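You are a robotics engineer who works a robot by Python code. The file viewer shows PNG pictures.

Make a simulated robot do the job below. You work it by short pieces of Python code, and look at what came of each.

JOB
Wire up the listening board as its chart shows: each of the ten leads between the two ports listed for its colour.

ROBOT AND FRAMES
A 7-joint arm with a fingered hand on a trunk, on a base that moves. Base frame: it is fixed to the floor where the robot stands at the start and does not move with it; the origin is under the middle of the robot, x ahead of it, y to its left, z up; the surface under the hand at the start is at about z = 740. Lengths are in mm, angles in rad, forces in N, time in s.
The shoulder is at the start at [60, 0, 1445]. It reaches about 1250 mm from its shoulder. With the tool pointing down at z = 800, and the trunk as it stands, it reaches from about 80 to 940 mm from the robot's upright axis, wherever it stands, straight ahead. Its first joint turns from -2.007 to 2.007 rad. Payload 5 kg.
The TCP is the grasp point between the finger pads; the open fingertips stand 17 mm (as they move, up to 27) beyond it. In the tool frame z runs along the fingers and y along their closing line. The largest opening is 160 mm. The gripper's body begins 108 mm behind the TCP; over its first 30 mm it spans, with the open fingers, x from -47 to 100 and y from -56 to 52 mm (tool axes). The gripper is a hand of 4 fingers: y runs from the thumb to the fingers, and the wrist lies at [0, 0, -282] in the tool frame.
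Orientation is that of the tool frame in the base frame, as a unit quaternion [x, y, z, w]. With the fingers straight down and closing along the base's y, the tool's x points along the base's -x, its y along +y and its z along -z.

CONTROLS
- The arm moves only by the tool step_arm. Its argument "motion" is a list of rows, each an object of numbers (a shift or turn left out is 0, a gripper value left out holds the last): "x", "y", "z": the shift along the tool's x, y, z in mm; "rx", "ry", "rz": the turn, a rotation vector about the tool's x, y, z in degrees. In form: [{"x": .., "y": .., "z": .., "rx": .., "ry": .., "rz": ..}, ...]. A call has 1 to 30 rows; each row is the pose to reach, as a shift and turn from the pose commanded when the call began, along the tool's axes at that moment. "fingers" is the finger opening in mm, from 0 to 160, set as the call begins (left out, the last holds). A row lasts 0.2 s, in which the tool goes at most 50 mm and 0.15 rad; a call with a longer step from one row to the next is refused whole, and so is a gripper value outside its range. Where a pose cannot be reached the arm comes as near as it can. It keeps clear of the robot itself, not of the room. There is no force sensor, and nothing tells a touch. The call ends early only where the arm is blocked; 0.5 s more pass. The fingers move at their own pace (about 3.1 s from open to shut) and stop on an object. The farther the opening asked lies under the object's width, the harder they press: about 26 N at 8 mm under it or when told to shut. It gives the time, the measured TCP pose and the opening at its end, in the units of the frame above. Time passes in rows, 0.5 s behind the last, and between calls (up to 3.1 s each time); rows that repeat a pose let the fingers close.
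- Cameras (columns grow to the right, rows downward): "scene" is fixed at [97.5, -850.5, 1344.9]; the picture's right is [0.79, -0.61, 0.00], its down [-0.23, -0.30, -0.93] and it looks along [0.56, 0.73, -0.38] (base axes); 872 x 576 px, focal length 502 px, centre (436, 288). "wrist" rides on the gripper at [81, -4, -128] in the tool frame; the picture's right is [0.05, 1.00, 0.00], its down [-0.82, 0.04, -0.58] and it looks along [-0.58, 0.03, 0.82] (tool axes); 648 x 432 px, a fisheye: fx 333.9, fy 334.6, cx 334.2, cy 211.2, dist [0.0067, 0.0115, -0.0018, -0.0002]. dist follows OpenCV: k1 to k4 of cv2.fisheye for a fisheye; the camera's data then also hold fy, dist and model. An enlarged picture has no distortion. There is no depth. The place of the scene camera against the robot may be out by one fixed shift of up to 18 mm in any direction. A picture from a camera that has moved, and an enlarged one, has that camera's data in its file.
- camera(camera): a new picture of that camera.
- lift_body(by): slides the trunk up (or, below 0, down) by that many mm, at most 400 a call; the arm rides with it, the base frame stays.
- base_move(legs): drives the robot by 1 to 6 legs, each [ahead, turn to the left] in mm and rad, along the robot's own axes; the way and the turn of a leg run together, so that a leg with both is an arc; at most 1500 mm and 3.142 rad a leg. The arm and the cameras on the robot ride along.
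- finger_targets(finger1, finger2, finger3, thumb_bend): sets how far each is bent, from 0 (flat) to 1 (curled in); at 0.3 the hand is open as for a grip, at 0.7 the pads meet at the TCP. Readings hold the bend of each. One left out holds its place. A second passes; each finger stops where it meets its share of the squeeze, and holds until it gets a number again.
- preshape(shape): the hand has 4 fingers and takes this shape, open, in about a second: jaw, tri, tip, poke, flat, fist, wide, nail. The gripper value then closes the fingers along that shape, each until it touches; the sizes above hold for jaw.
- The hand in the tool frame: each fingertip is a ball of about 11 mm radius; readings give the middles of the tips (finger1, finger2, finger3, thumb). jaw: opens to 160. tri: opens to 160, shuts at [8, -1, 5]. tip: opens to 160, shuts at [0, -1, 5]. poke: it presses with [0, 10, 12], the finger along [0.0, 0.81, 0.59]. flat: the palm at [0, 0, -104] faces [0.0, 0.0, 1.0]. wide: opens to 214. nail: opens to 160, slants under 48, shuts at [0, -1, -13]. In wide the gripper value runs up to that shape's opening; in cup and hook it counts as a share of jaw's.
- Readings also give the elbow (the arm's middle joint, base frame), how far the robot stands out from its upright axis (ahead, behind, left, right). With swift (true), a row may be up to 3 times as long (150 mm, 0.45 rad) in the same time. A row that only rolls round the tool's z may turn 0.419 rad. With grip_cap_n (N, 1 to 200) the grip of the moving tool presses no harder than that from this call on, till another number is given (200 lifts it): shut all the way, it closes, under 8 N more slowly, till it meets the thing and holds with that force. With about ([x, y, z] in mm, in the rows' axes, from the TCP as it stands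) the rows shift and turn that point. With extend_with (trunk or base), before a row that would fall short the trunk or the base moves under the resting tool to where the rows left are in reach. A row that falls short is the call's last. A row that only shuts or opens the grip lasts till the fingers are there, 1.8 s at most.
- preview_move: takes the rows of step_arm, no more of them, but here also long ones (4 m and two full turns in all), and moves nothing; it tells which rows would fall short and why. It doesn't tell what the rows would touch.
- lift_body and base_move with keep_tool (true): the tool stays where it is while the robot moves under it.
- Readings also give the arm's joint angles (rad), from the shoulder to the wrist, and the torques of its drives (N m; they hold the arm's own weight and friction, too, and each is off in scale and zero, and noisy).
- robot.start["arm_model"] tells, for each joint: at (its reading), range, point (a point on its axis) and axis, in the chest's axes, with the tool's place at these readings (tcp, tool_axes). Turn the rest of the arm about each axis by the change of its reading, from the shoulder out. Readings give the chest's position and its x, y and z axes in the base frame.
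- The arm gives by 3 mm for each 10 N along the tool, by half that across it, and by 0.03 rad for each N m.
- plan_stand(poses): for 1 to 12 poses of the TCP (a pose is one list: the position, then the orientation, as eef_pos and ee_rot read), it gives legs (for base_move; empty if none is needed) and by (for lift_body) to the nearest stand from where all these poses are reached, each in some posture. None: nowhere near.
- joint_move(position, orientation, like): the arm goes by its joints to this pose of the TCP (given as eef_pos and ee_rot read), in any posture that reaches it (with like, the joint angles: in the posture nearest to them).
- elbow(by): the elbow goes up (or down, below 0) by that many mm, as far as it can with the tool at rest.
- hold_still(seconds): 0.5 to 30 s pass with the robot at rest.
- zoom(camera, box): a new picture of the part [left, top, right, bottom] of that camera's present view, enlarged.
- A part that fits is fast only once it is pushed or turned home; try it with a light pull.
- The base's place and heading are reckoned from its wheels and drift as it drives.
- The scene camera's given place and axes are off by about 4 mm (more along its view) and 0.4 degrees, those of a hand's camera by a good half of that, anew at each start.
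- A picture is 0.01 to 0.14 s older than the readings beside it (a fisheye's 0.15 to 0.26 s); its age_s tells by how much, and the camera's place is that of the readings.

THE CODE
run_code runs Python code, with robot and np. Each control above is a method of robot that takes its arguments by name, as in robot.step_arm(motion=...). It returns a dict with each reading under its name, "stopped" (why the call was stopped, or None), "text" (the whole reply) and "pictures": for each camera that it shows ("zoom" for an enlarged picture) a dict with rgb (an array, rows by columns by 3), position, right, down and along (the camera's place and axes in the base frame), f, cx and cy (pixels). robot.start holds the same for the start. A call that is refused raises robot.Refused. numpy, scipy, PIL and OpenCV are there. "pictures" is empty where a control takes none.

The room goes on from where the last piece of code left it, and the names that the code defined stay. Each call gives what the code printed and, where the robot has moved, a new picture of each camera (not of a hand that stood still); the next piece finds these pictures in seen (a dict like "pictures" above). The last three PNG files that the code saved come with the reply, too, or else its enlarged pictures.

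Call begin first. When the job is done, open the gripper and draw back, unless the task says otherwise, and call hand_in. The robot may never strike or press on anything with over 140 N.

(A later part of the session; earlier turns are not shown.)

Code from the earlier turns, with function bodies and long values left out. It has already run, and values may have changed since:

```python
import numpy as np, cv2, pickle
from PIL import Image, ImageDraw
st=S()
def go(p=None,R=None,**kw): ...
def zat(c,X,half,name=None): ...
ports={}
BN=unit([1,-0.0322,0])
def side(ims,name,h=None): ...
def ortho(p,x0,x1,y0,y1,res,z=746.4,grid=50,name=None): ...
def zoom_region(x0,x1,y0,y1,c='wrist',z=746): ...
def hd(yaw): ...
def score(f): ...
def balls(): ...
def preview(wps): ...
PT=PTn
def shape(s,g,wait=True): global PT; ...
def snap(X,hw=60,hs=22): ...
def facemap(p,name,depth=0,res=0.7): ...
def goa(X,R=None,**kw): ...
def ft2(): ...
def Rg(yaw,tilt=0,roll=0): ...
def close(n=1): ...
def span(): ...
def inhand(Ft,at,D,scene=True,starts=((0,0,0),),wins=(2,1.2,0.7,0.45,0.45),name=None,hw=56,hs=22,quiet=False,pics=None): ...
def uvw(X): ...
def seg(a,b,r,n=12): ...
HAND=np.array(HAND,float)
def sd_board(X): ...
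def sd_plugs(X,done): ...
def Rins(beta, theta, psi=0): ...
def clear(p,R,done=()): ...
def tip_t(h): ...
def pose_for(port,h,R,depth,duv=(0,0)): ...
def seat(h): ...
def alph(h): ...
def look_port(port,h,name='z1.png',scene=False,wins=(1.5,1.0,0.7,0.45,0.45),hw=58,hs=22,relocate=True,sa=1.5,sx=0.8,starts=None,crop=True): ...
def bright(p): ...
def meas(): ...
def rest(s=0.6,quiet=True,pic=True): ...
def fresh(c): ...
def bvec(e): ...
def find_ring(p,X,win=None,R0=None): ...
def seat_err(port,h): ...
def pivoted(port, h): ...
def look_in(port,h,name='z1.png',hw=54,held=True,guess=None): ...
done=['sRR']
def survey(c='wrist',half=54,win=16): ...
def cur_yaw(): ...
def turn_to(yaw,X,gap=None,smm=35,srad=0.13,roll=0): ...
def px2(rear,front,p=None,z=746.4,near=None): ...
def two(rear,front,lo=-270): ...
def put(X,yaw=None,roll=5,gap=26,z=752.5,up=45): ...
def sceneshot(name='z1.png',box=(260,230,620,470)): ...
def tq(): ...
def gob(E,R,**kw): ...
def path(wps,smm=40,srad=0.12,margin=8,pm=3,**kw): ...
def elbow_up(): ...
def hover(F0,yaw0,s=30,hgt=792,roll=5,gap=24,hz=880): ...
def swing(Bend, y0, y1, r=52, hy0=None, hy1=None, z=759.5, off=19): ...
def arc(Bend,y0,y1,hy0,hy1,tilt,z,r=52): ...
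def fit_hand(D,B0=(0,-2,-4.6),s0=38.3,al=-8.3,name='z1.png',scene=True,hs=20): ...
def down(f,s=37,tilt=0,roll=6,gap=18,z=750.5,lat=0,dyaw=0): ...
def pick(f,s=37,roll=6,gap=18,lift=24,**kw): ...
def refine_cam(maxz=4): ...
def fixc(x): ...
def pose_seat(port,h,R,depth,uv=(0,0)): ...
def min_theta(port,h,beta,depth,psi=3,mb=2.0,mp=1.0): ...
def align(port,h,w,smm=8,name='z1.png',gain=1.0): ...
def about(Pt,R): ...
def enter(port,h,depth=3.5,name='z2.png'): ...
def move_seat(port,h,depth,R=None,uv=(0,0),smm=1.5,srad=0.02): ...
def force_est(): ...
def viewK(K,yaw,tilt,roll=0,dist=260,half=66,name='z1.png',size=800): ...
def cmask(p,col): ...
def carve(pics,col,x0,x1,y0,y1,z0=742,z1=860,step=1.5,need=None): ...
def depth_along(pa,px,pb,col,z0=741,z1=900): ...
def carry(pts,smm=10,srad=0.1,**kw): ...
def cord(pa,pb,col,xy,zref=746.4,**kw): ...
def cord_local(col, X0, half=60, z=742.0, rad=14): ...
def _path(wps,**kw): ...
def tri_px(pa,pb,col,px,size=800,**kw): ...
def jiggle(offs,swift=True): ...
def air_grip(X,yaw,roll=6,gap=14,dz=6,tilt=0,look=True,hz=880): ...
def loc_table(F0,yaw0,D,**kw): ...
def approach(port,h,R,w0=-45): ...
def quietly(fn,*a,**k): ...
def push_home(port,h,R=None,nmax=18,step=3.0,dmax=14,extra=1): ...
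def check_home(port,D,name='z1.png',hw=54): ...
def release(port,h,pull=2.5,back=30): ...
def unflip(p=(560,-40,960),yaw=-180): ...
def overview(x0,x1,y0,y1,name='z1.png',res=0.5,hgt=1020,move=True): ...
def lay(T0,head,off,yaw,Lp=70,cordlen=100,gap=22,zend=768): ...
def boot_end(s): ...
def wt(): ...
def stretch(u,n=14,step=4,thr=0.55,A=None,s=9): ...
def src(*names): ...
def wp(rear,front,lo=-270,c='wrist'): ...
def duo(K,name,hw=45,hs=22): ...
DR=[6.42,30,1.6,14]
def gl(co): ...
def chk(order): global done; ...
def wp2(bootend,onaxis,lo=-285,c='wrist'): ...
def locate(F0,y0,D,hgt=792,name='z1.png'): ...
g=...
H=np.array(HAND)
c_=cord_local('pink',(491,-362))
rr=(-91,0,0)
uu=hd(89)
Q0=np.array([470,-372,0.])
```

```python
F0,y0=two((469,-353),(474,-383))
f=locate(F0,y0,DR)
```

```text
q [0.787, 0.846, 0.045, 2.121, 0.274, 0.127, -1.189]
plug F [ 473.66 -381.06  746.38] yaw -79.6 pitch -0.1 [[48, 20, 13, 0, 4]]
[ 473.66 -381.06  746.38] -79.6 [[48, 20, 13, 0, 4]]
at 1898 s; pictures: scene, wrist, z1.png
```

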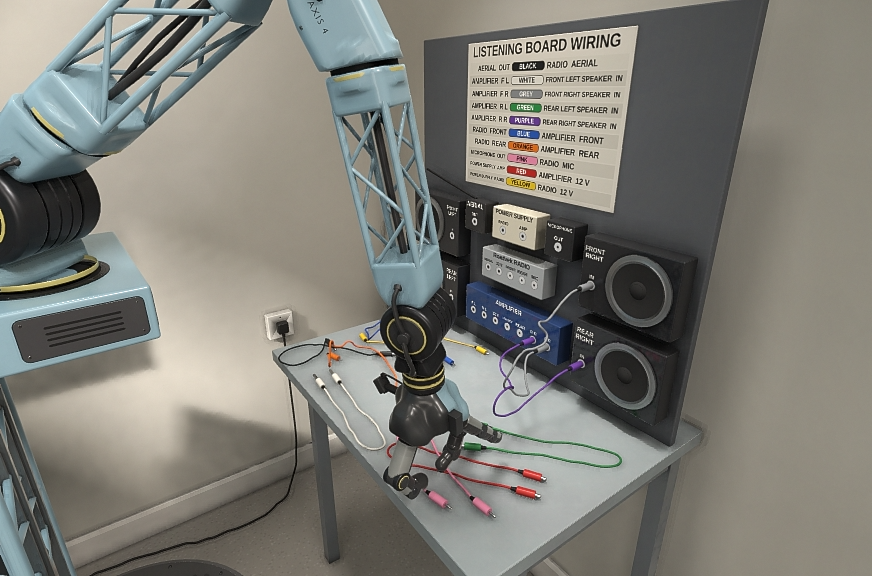

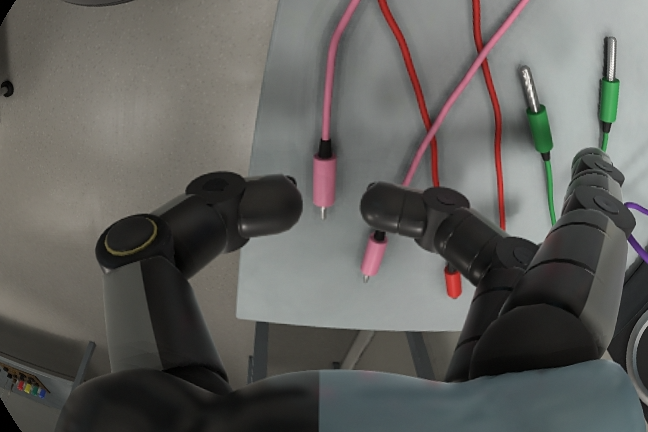

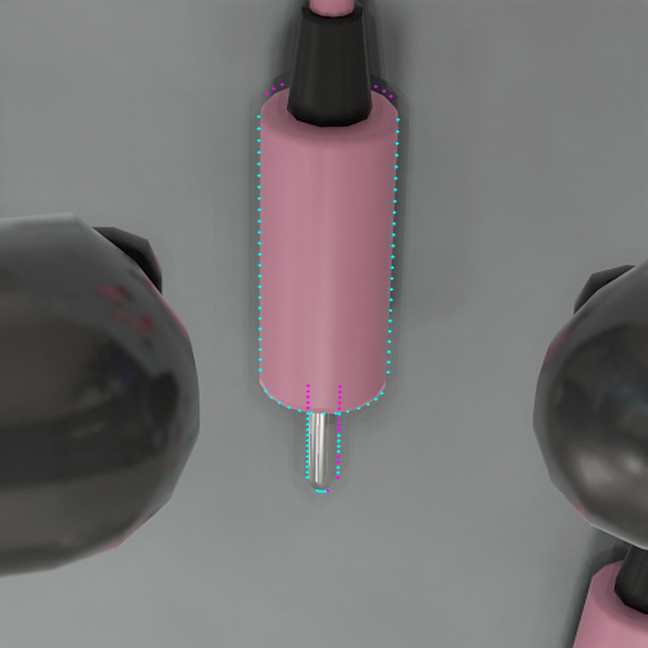

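```python
pick(f,s=37,gap=18)
carry([((490,-320,880),(-78,0,5)),((580,-250,990),(-55,0,0)),((670,-205,990),(-40,-5,-10))],smm=18,srad=0.1)
rest(); sceneshot('z2.png',(375,230,640,540)); h=fit_hand(DR)
port='rMIC'
for b_ in (-30,-20,-10,0,10): print(b_,[min_theta(port,h,b_,d) for d in (0,5,14)])
```

```text
down err along 0.5 left -0.5 z 1.6 tips z [768.42 754.56 764.81 751.73] gap 18.3
closed gap 0.2 span 20.9 [  0.    7.3 -11.7] [  0.1 -13.6 -13.5]
span 20.9
seat [-2.1  -3.22] s 39.1 alpha -10.2 side 0.1 [[31, 22, 0, 0, 2], [37, 18, 13, 0, 0]] span 20.0
-30 [(np.float64(7.0), array([  3.7,  94.2, 158. ])), (np.float64(9.0), array([  3.3,  93.7, 156.8])), (np.float64(13.0), array([  3.6,  93. , 154.5]))]
-20 [(np.float64(7.0), array([  3.7,  81.1, 178.3])), (np.float64(9.0), array([  3.3,  80.6, 177.1])), (np.float64(13.0), array([  3.6,  79.9, 174.6]))]
-10 [(np.float64(7.0), array([  3.7,  68.9, 199.8])), (np.float64(9.0), array([  3.3,  68.4, 198.5])), (np.float64(13.0), array([  3.6,  67.8, 195.8]))]
0 [(np.float64(6.0), array([  2. ,  58.4, 222.3])), (np.float64(9.0), array([  3.9,  58. , 220.3])), (np.float64(13.0), array([  4.2,  57.4, 217.6]))]
10 [(np.float64(7.0), array([  3.7,  51.1, 221. ])), (np.float64(9.0), array([  3.3,  50.5, 221. ])), (np.float64(13.0), array([  3.6,  50. , 220.9]))]
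at 1912 s; pictures: scene, wrist, z2.png, z1.png
```

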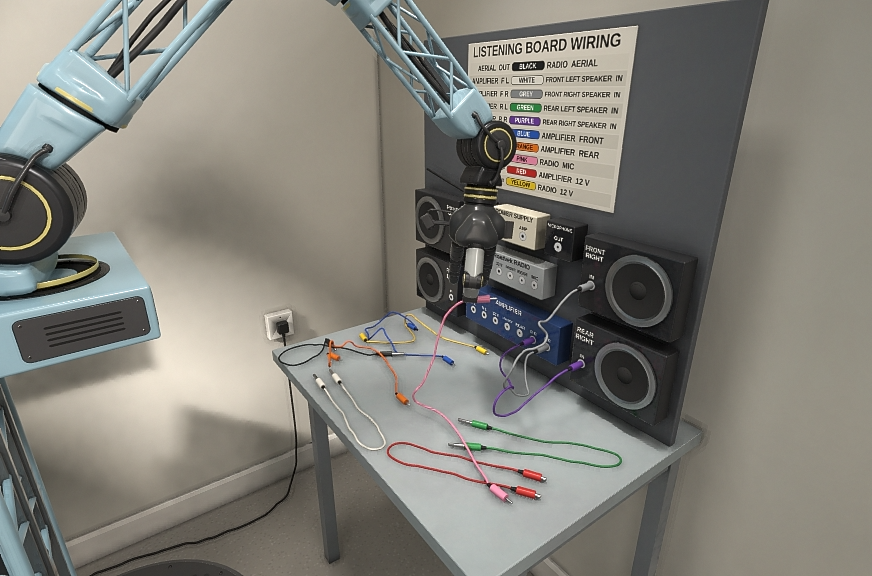

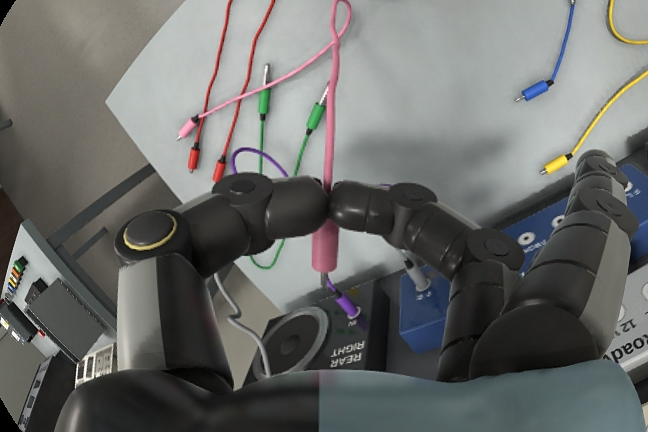

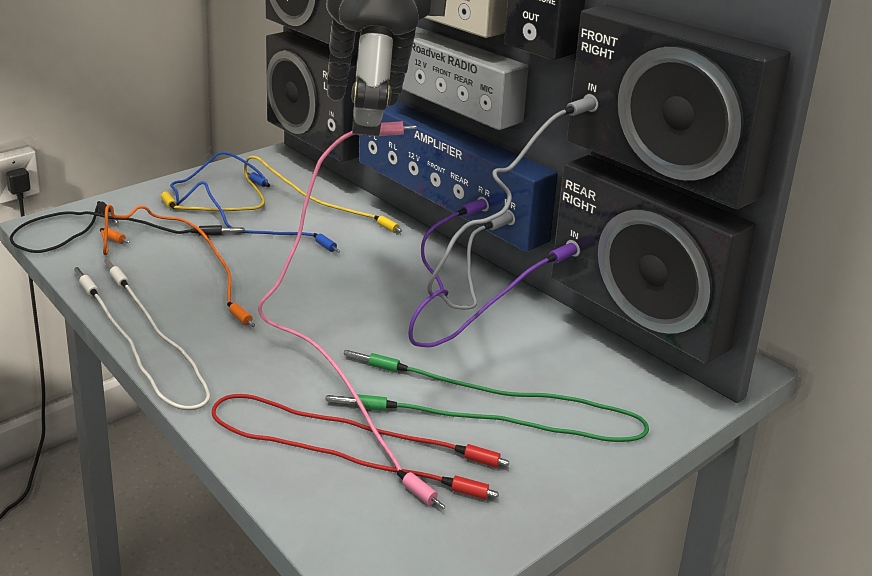

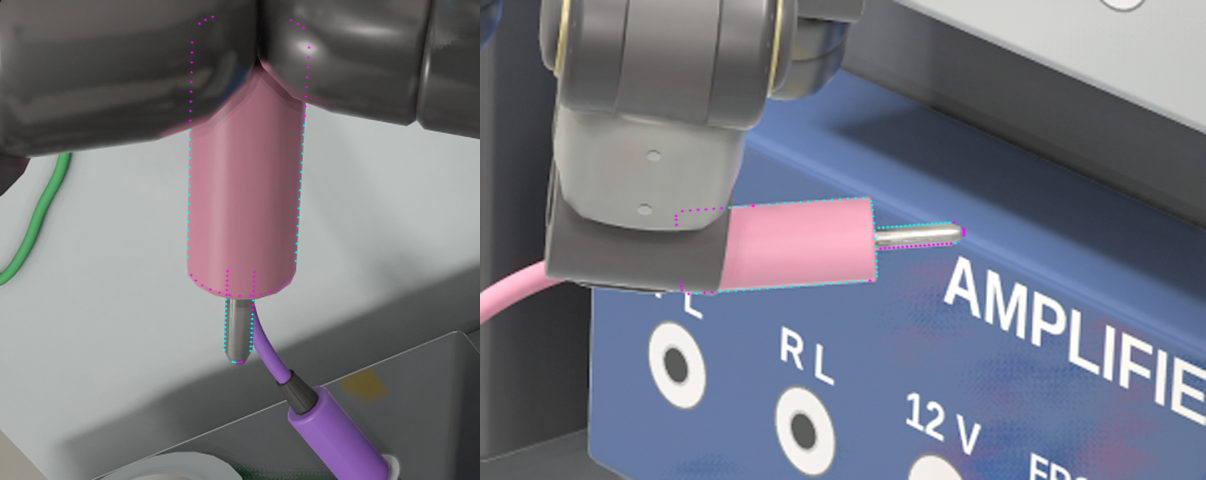

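```python
beta=-15
h=approach(port,h,Rins(beta,7,3)); print(h['e'])
```

```text
ring 17.67/120 tip-port u,v,w [  0.99   0.53 -47.  ] axis u,v deg [-7.49 16.22] | seat [-2.06 -3.24] s 39.3 alpha -11.0 side 0.2 shift [ 0.63 -0.57 -0.71] [[31, 24, 13, 0, 0]] span 20.0
ring 17.71/116 tip-port u,v,w [ -0.84   0.66 -12.63] axis u,v deg [-7.68 16.4 ] | seat [-2.15 -3.25] s 39.1 alpha -11.3 side 0.4 shift [-0.08  0.51 -0.39] [[31, 9, 13, 0, 1]] span 20.0
ring 17.60/112 tip-port u,v,w [ 0.13 -0.48 -3.07] axis u,v deg [-7.38 16.57] | seat [-2.02 -3.26] s 39.1 alpha -11.4 side 0.1 shift [-0.61  0.39 -0.89] [[31, 19, 13, 0, 5]] span 20.0
[ 0.13 -0.48 -3.07]
at 1918 s; pictures: scene, wrist, z1.png
```

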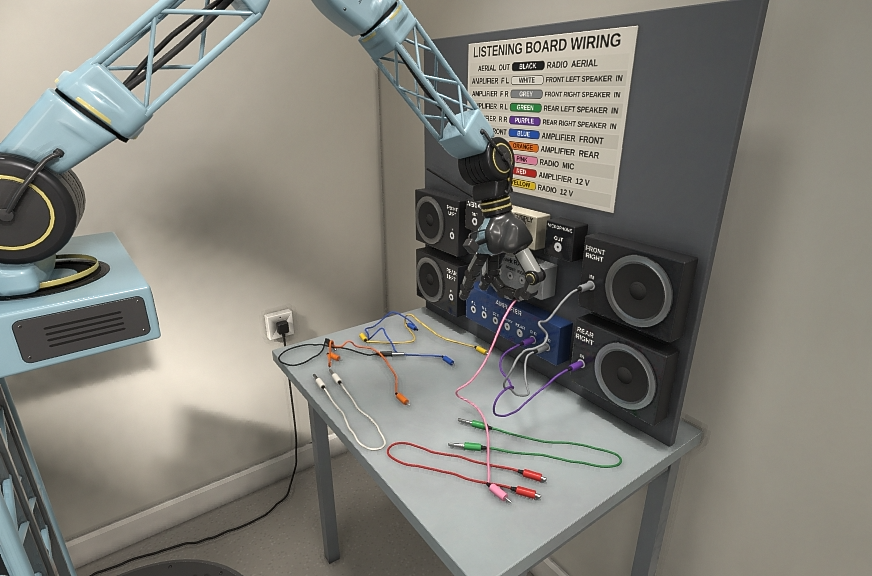

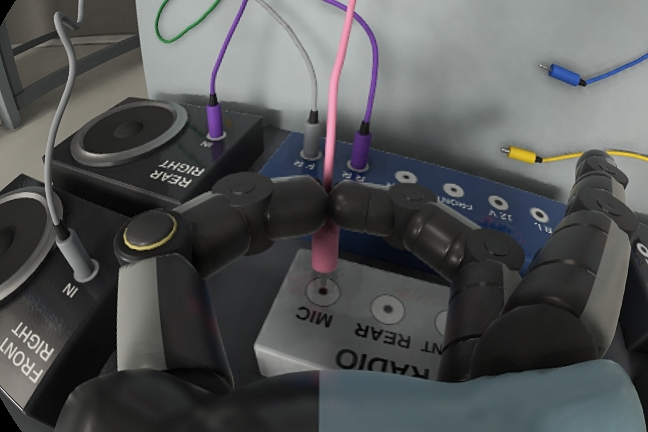

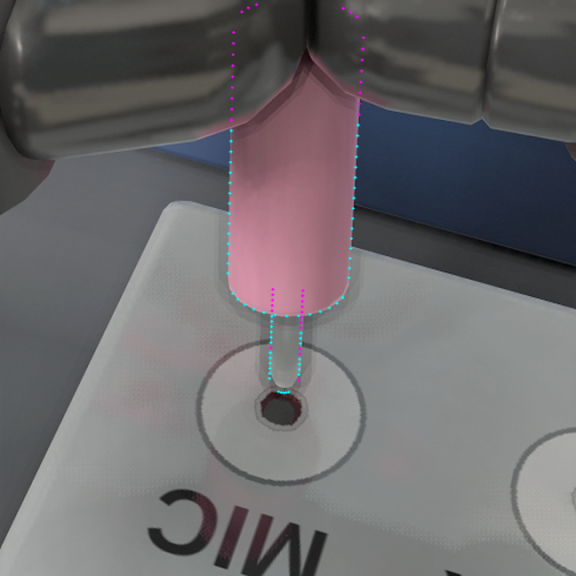

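```python
tq(); g=enter(port,h,depth=3.2); print(g['e'])
```

```text
[-1.19, -42.94, 0.34, -10.79, -0.51, -0.16, -0.13] defl [-0.46 -1.03 -0.59] span 20.0
Traceback (most recent call last):
  File "code256", line 1, in <module>
    tq(); g=enter(port,h,depth=3.2); print(g['e'])
            ~~~~~^^^^^^^^^^^^^^^^^^
  File "code103", line 8, in enter
    go(st.p+a*L,smm=1.5,quiet=True,margin=1.0,pm=0); rest(); g=look_port(port,h,name=name); tq(); return g
    ~~^^^^^^^^^^^^^^^^^^^^^^^^^^^^^^^^^^^^^^^^^^^^^
  File "code74", line 8, in path
    if (c[0]<margin and c[0]<c0[0]-0.3) or (c[1]<pm and c[1]<c0[1]-0.3): raise RuntimeError('clearance %s at %s'%(c,q))
                                                                         ^^^^^^^^^^^^^^^^^^^^^^^^^^^^^^^^^^^^^^^^^^^^^^
RuntimeError: clearance (np.float64(-3.6729314969216293), np.float64(66.02803707505275), np.float64(174.52717834362943), array([ -59.,   -6., -128.])) at [ 805.93 -206.08  947.84]
at 1919 s; pictures: scene, wrist
```

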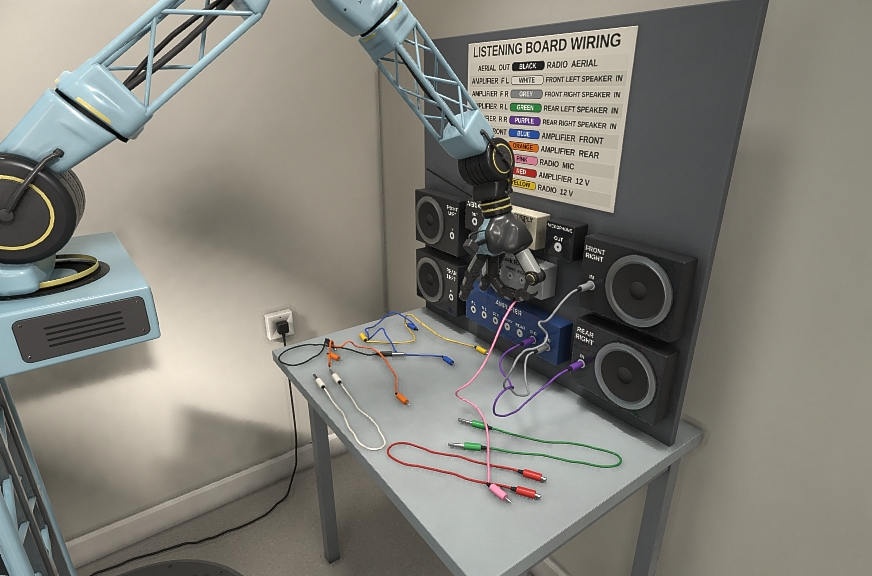

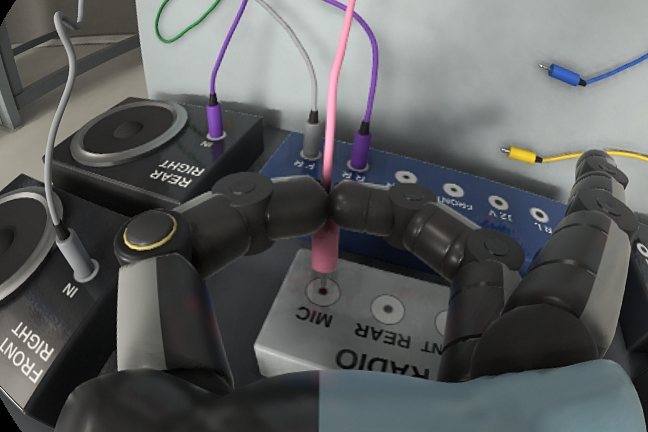

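```python
def relean(port,h,R):
    Tt=h['Ft']+h['at']*h['D'][3]; go(about(Tt,R)-BN*1.0,R,smm=4,srad=0.03,quiet=True,margin=1.0,pm=0); rest(); h=look_port(port,h,name=None)
    for i in range(3):
        if np.hypot(*h['e'][:2])<0.9 and abs(h['e'][2]+3)<1.2: break
        h=align(port,h,-3,smm=3,gain=0.8)
    return h
h=relean(port,h,Rins(beta,10.5,3))
g=enter(port,h,depth=3.2); print(g['e'])
```

```text
ring 17.66/112 tip-port u,v,w [-0.08  0.64 -5.63] axis u,v deg [-8.97 21.29] | seat [-2.07 -3.26] s 38.5 alpha -12.9 side 0.2 shift [-0.06  0.11 -0.66] [[31, 22, 13, 0, 4]] span 20.0
ring 17.72/112 tip-port u,v,w [ 0.16  0.66 -3.68] axis u,v deg [-9.16 21.39] | seat [-2.15 -3.26] s 38.4 alpha -13.1 side 0.3 shift [ 0.23 -0.78 -0.31] [[31, 28, 13, 0, 1]] span 20.0
ring 17.75/106 tip-port u,v,w [-0.24  0.84  1.61] axis u,v deg [-9.38 22.36] | seat [-2.13 -3.28] s 39.2 alpha -14.2 side 0.3 shift [ 0.4  -0.34 -0.17] [[33, 27, 13, 0, 5]] span 20.6
[-1.54, -43.34, 0.41, -12.93, -0.48, -1.27, -0.24] defl [-3.42 -0.7  -0.35] span 20.6
[-0.24  0.84  1.61]
at 1924 s; pictures: scene, wrist, z1.png, z2.png
```

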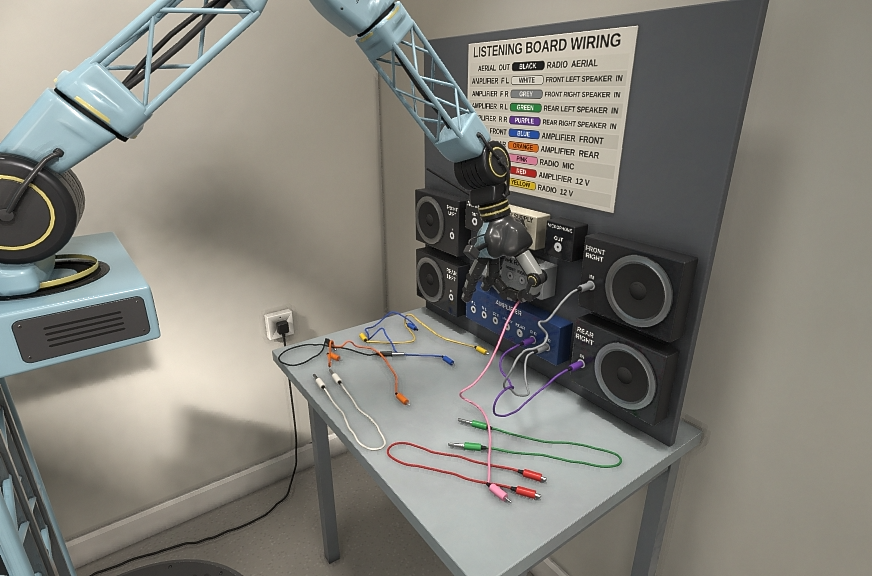

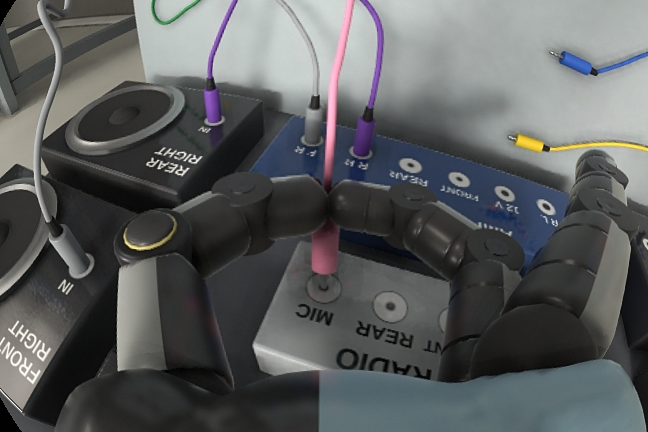

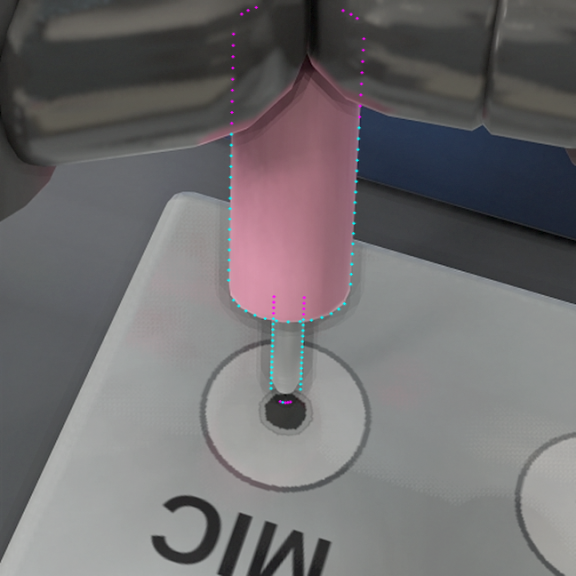

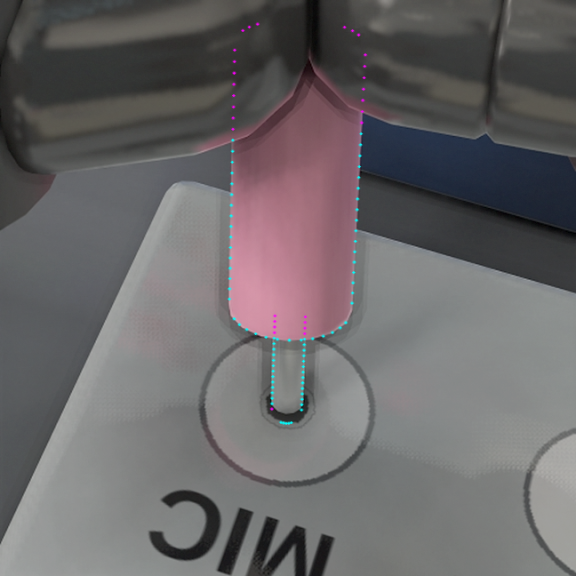

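```python
def seat_now(port,h):
    e,s=seat_err(port,h); return e
def arc_step(port,h,frac,L,dd=0.0,R=None):
    e=seat_now(port,h); uv=e[:2]*frac; w1=-np.sqrt(L**2-uv@uv); w0=-np.sqrt(L**2-e[:2]@e[:2])
    B,_=seat(h); R=st.R if R is None else R
    d=bvec(np.array([uv[0]-e[0],uv[1]-e[1],w1-w0+dd])); go(st.p+st.R@B+d-R@B,R,smm=1.5,srad=0.02,quiet=True,margin=-6,pm=0); rest(0.5)
    print('seat',seat_now(port,h),'clear %.1f'%clear(*meas(),done)[0],end=' '); tq()
def snapport(port,name=None,hw=34):
    fresh('wrist'); w=zat('wrist',ports[port]-BN*6,hw); im=bright(w)['rgb']
    if name: Image.fromarray(im).save(name)
    return im
print(seat_now(port,h),clear(*meas(),done)[0]); ims=[snapport(port)]
arc_step(port,h,0.8,53); ims.append(snapport(port))
arc_step(port,h,0.72,53); ims.append(snapport(port))
side(ims,'z1.png',h=480)
```

```text
[  8.3  -20.36 -46.68] 5.241000628290962
seat [  6.62 -17.49 -46.31] clear 4.7 [-2.18, -43.13, 1.71, -12.99, -0.51, -1.24, -0.24] defl [-1.28 -0.75 -1.55] span 20.6
seat [  4.95 -10.51 -47.78] clear 6.2 [-1.32, -43.23, 1.51, -12.11, -0.5, -0.75, -0.26] defl [-1.09 -0.94  0.53] span 20.6
at 1928 s; pictures: scene, wrist, z1.png
```

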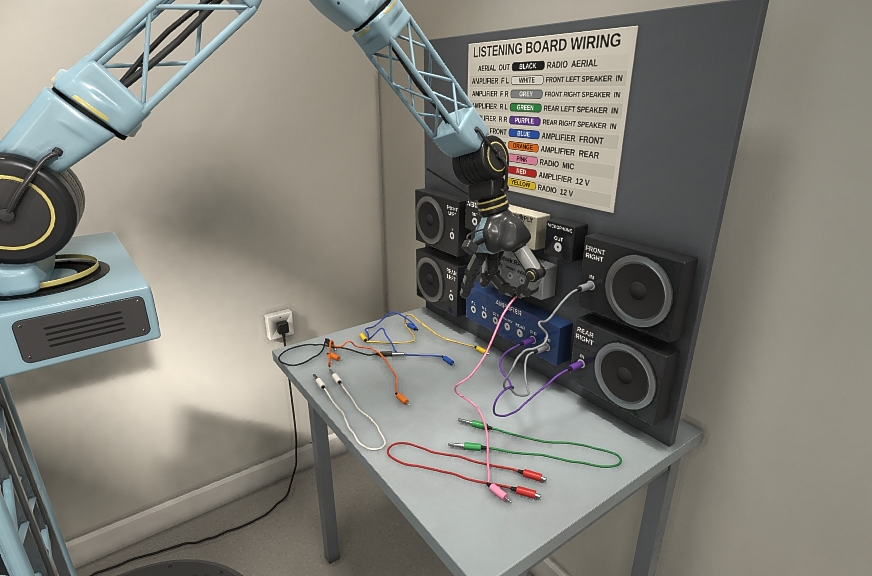

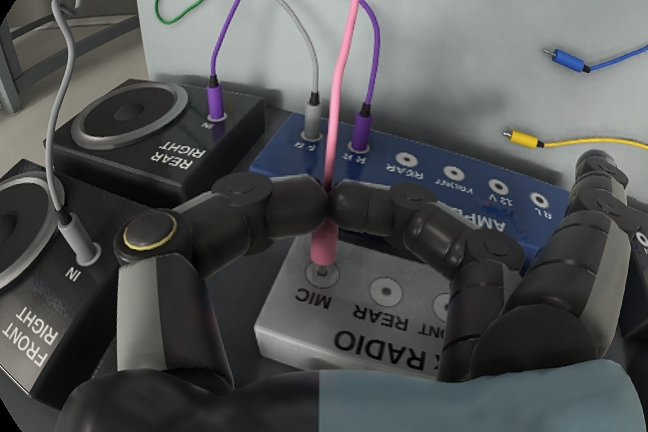

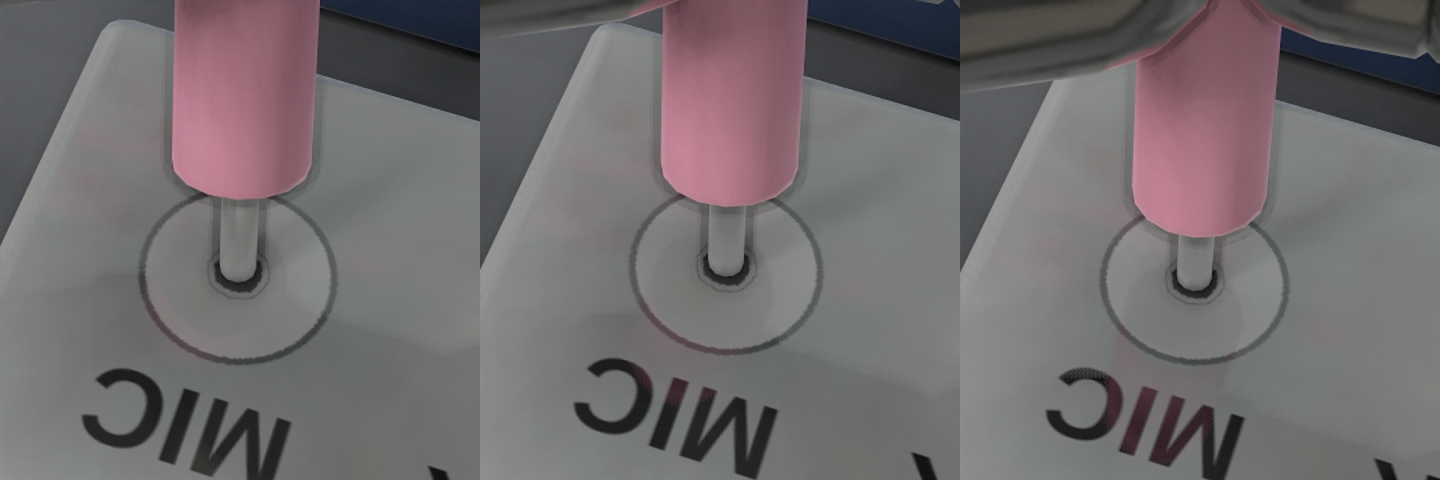

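```python
arc_step(port,h,0.5,51,dd=1.0); arc_step(port,h,0.0,50,dd=1.0,R=Rins(beta,12,3)); g=look_in(port,h)
```

```text
seat [  2.51  -5.35 -48.03] clear 6.6 [-1.0, -42.93, 1.02, -13.53, -0.44, -0.74, -0.15] defl [-1.32 -0.97  0.43] span 20.6
seat [  1.58  -0.74 -46.38] clear 8.2 [-2.09, -41.58, 1.12, -13.37, -0.51, -0.84, -0.15] defl [-0.37 -2.58 -0.31] span 21.0
ring 86 body gap 8.2 axis u,v deg [-1.94  1.35] seat u,v,w [  1.99  -1.3  -46.07] s 37.9 [[20, 0, 13, 0, 0]] span 21.0
at 1931 s; pictures: scene, wrist, z1.png
```

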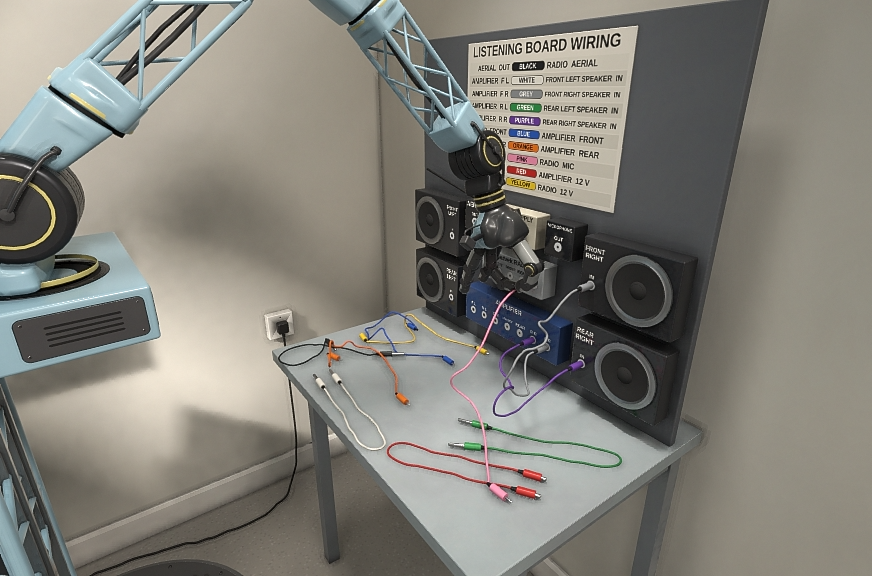

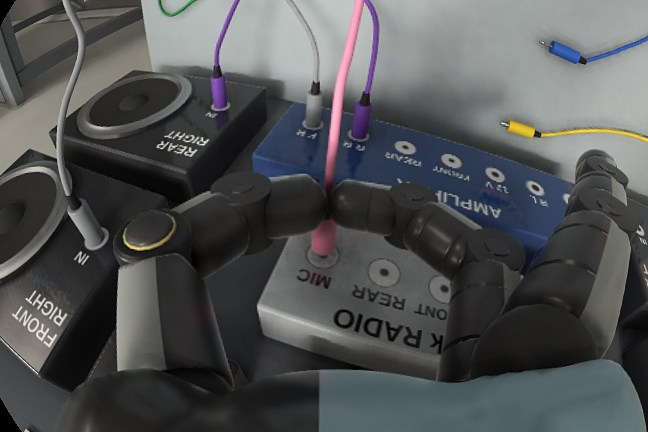

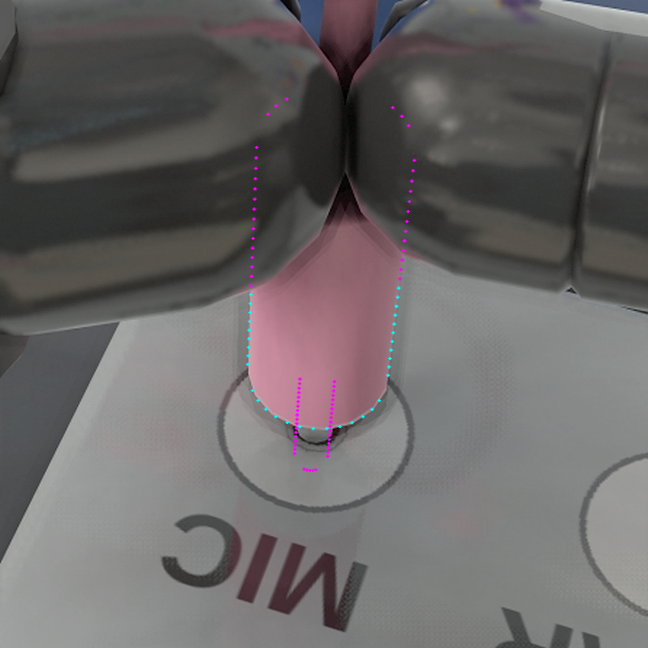

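```python
g=push_home(port,h,R=Rins(beta,14.5,3))
if g['ok']:
    r=release(port,h); done.append(port)
print(done)
```

```text
start gap 8.6 axis [ 1.36 -2.  ] [[18, 0, 13, 0, 0]]
gap 5.7 give -0.6 seat [ -0.76  -0.44 -44.59] tq 0.6 clear [12.5 75.6] inl [18, 13] span 21.6
gap 4.8 give 1.6 seat [ -0.34  -0.11 -43.79] tq 1.4 clear [11.7 75.1] inl [19, 13] span 21.6
gap 4.5 give 4.4 seat [  0.2    0.87 -43.84] tq 2.7 clear [11.4 74.8] inl [18, 12] span 21.6
gap 3.4 give 5.8 seat [  0.37   0.19 -42.42] tq 3.7 clear [ 9.9 75.6] inl [19, 13] span 21.6
gap 1.1 give 5.0 seat [  0.57  -0.3  -38.93] tq 4.9 clear [ 6.  73.7] inl [19, 12] span 23.8
gap -0.5 give 7.7 seat [  0.12   0.9  -38.56] tq 5.5 clear [ 5.8 74.9] inl [18, 12] span 22.4
gap -0.5 give 9.4 seat [  0.19   0.95 -38.47] tq 7.0 clear [ 5.4 74.9] inl [18, 12] span 22.4
light pull: tq 1.1 gap -0.4
rMIC ring 81 gap -0.08 [[48, 0, 12, 0, 0]]
['sRR', 'aFR', 'aRR', 'sFR', 'rMIC']
at 1950 s; pictures: scene, wrist, z1.png
```

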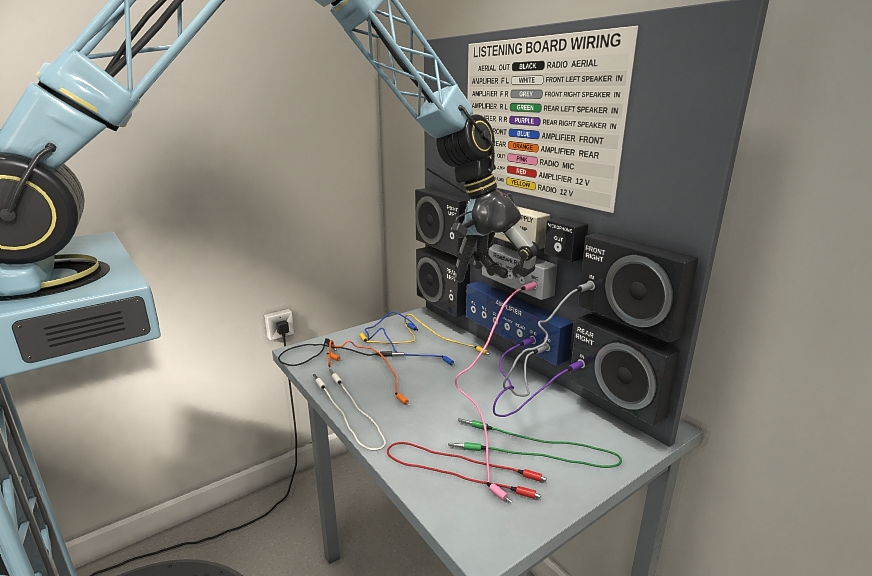

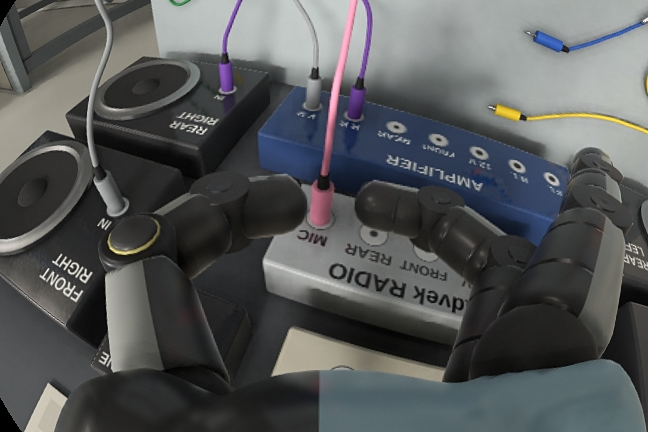

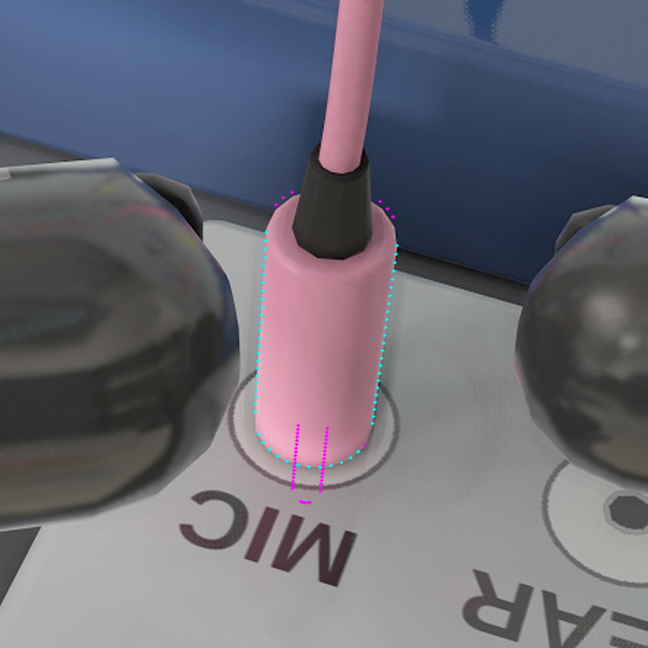

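```python
go(st.p+[-130,0,20],quiet=True)
sceneshot('z2.png',(440,410,560,520))
F0,y0=wp((492,486),(504,497),c='scene')
hover(F0,y0,s=20,hgt=830); z=zoom_region(480,620,-470,-330); ortho(z,480,620,-470,-330,0.2,name='z1.png')
```

```text
F [ 551.12 -434.84  746.4 ] yaw -92.3600074004448
q [0.67, 0.85, -0.07, 1.885, 0.319, 0.356, -0.97]
at 1957 s; pictures: scene, wrist, z2.png, z1.png
```

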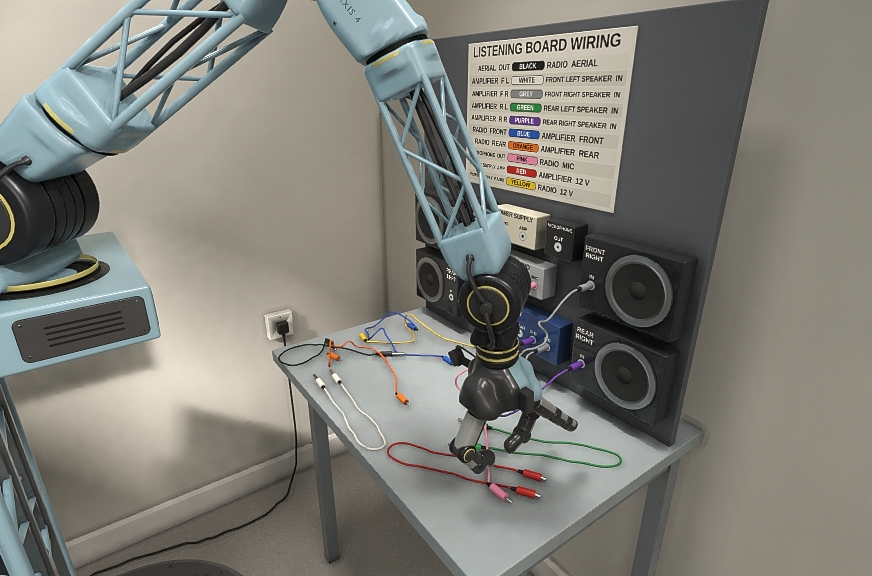

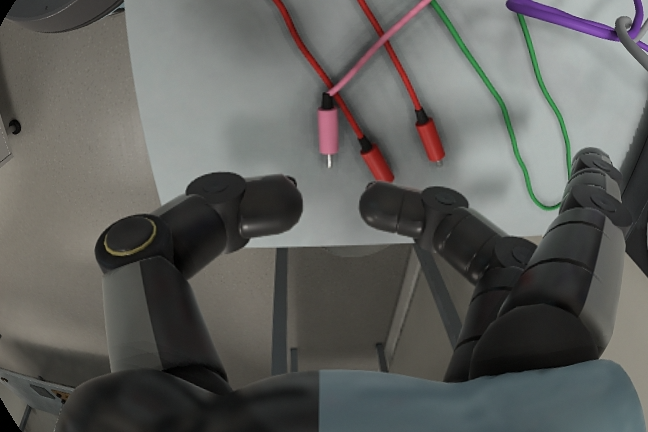

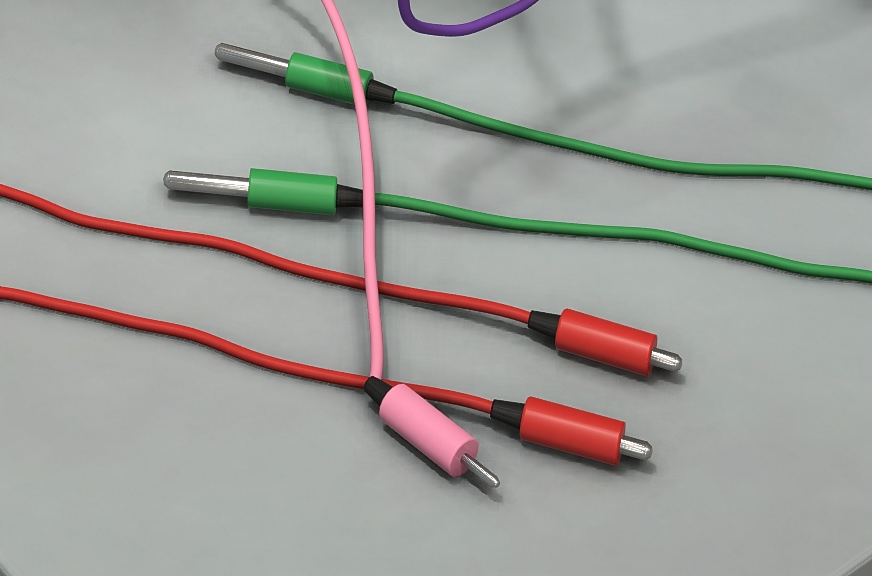

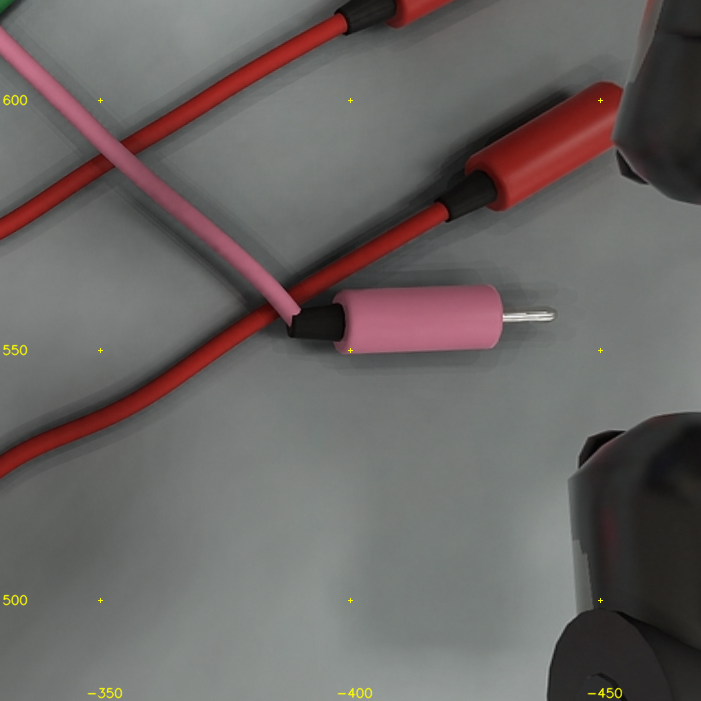

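```python
f=locate(np.array([556.5,-429,746.4]),-88,DR,name='z2.png')
down(f,s=8,gap=19,z=752.5); close(1)
go(st.p+[0,0,22],smm=8,quiet=True); print(span())
Xb=np.array([500,-425,0])+32*hd(-135)
carry([(Xb+[10,5,780],(-135,0,5))],smm=10)
put(Xb[:2],yaw=-135,up=40)
```

```text
q [0.674, 0.913, -0.04, 1.883, 0.323, 0.297, -1.038]
plug F [ 557.36 -428.41  746.4 ] yaw -87.8 pitch -0.1 [[48, 4, 13, 0, 5]]
[ 557.36 -428.41  746.4 ] -87.8 [[48, 4, 13, 0, 5]]
down err along -1.3 left -0.8 z -0.3 tips z [768.52 754.14 765.76 751.02] gap 18.4
closed gap 6.0 span 30.2 [  0.3  12.2 -11.6] [ -0.3 -18.  -14.5]
28.0
at 1975 s; pictures: scene, wrist, z1.png, z2.png
```

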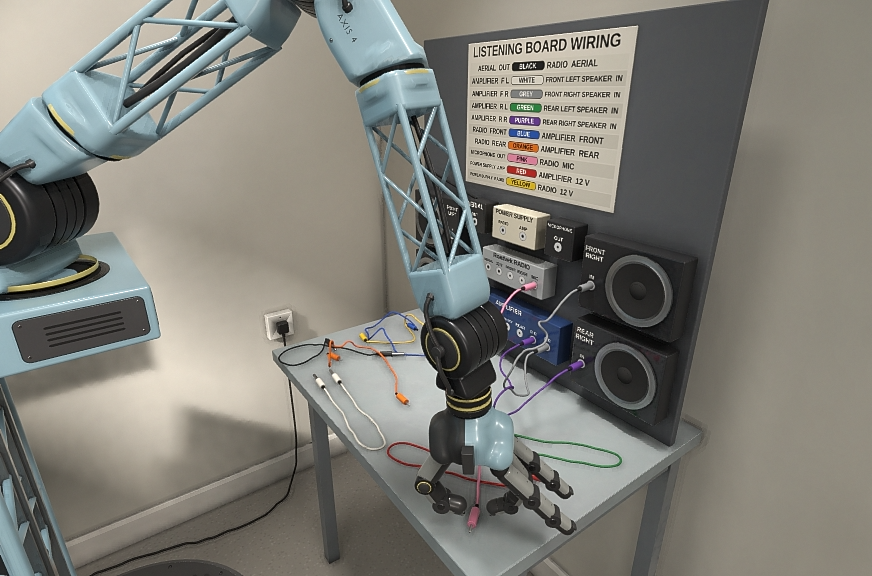

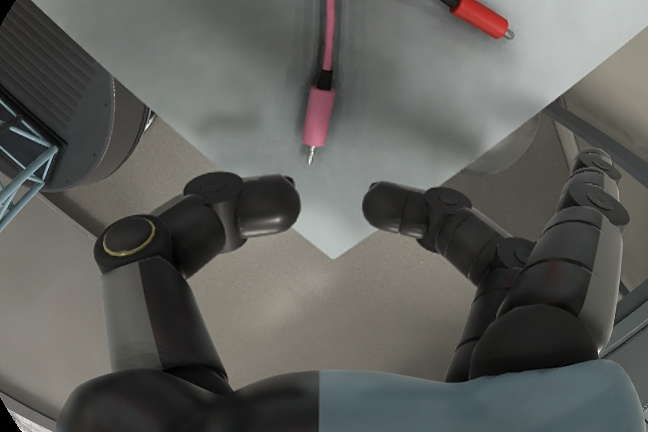

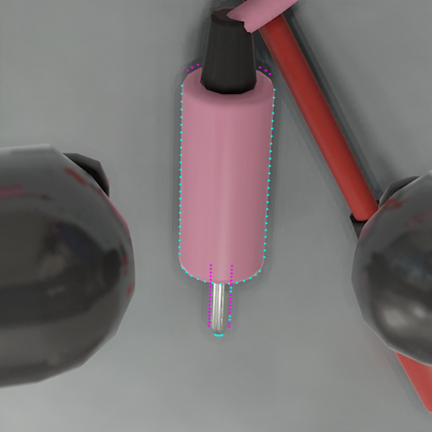

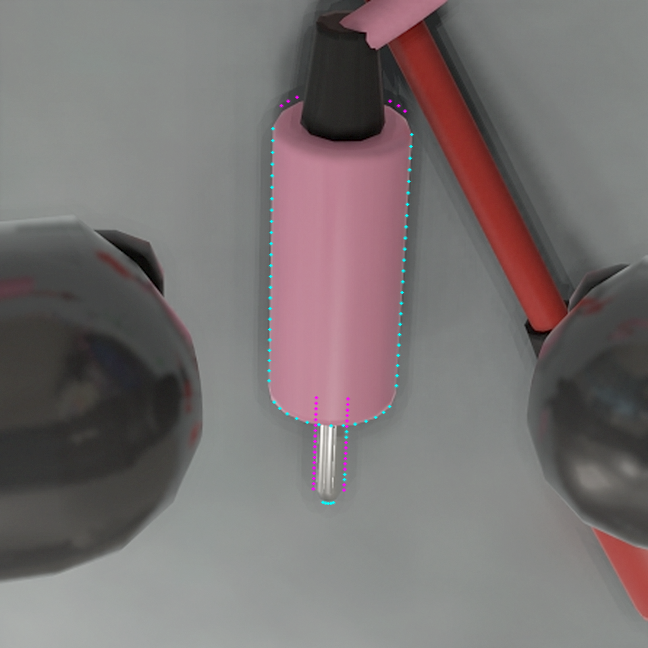

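```python
F0,y0=wp((322,90),(314,142))
f=locate(F0,y0,DR,name='z3.png')
pick(f,s=37,gap=18)
carry([((510,-380,900),(-130,0,5)),((560,-280,1050),(-90,0,0)),((640,-240,1100),(-50,0,0)),((680,-240,1090),(-40,-5,-10))],smm=18,srad=0.1)
rest(); sceneshot('z2.png',(400,200,640,470)); h=fit_hand(DR)
port='MIC'
for b_ in (-20,-10,0,10): print(b_,[min_theta(port,h,b_,d) for d in (0,5,14)])
```

```text
F [ 479.41 -436.79  746.4 ] yaw -141.5317640168004
q [0.565, 0.899, -0.227, 1.972, 0.696, 0.253, -0.475]
plug F [ 480.33 -434.55  746.41] yaw -145.0 pitch -0.0 [[37, 10, 3, 0, 0]]
plug F [ 487.58 -429.45  746.41] yaw -145.0 pitch -0.1 [[48, 22, 13, 0, 3]]
[ 487.58 -429.45  746.41] -145.0 [[48, 22, 13, 0, 3]]
down err along 1.3 left -0.5 z -0.3 tips z [763.83 751.71 765.89 750.47] gap 17.9
closed gap 0.2 span 20.8 [ -0.4   8.  -11.7] [ -0.3 -12.8 -14.7]
span 20.9
seat [-1.62 -3.88] s 37.8 alpha -8.9 side -0.2 [[29, 20, 1, 0, 0], [40, 18, 13, 2, 3]] span 20.9
-20 [(np.float64(-5.0), array([  3.7,  74.9, 275. ])), (np.float64(-4.0), array([  3.6,  75.3, 275.4])), (np.float64(2.0), array([  2.7,  77.4, 276.9]))]
-10 [(np.float64(-5.0), array([  3.7,  71.6, 297. ])), (np.float64(-4.0), array([  3.6,  71.4, 297.4])), (np.float64(2.0), array([  2.9,  71.6, 298.3]))]
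0 [(np.float64(-5.0), array([  3.7,  64.4, 318.8])), (np.float64(-4.0), array([  3.6,  64.2, 318.9])), (np.float64(1.0), array([  2.2,  64.4, 318.9]))]
10 [(np.float64(-5.0), array([  3.7,  57.5, 315.8])), (np.float64(-4.0), array([  3.6,  57.3, 315.9])), (np.float64(0.0), array([  2.2,  57.4, 316. ]))]
at 1997 s; pictures: scene, wrist, z3.png, z2.png, z1.png
```

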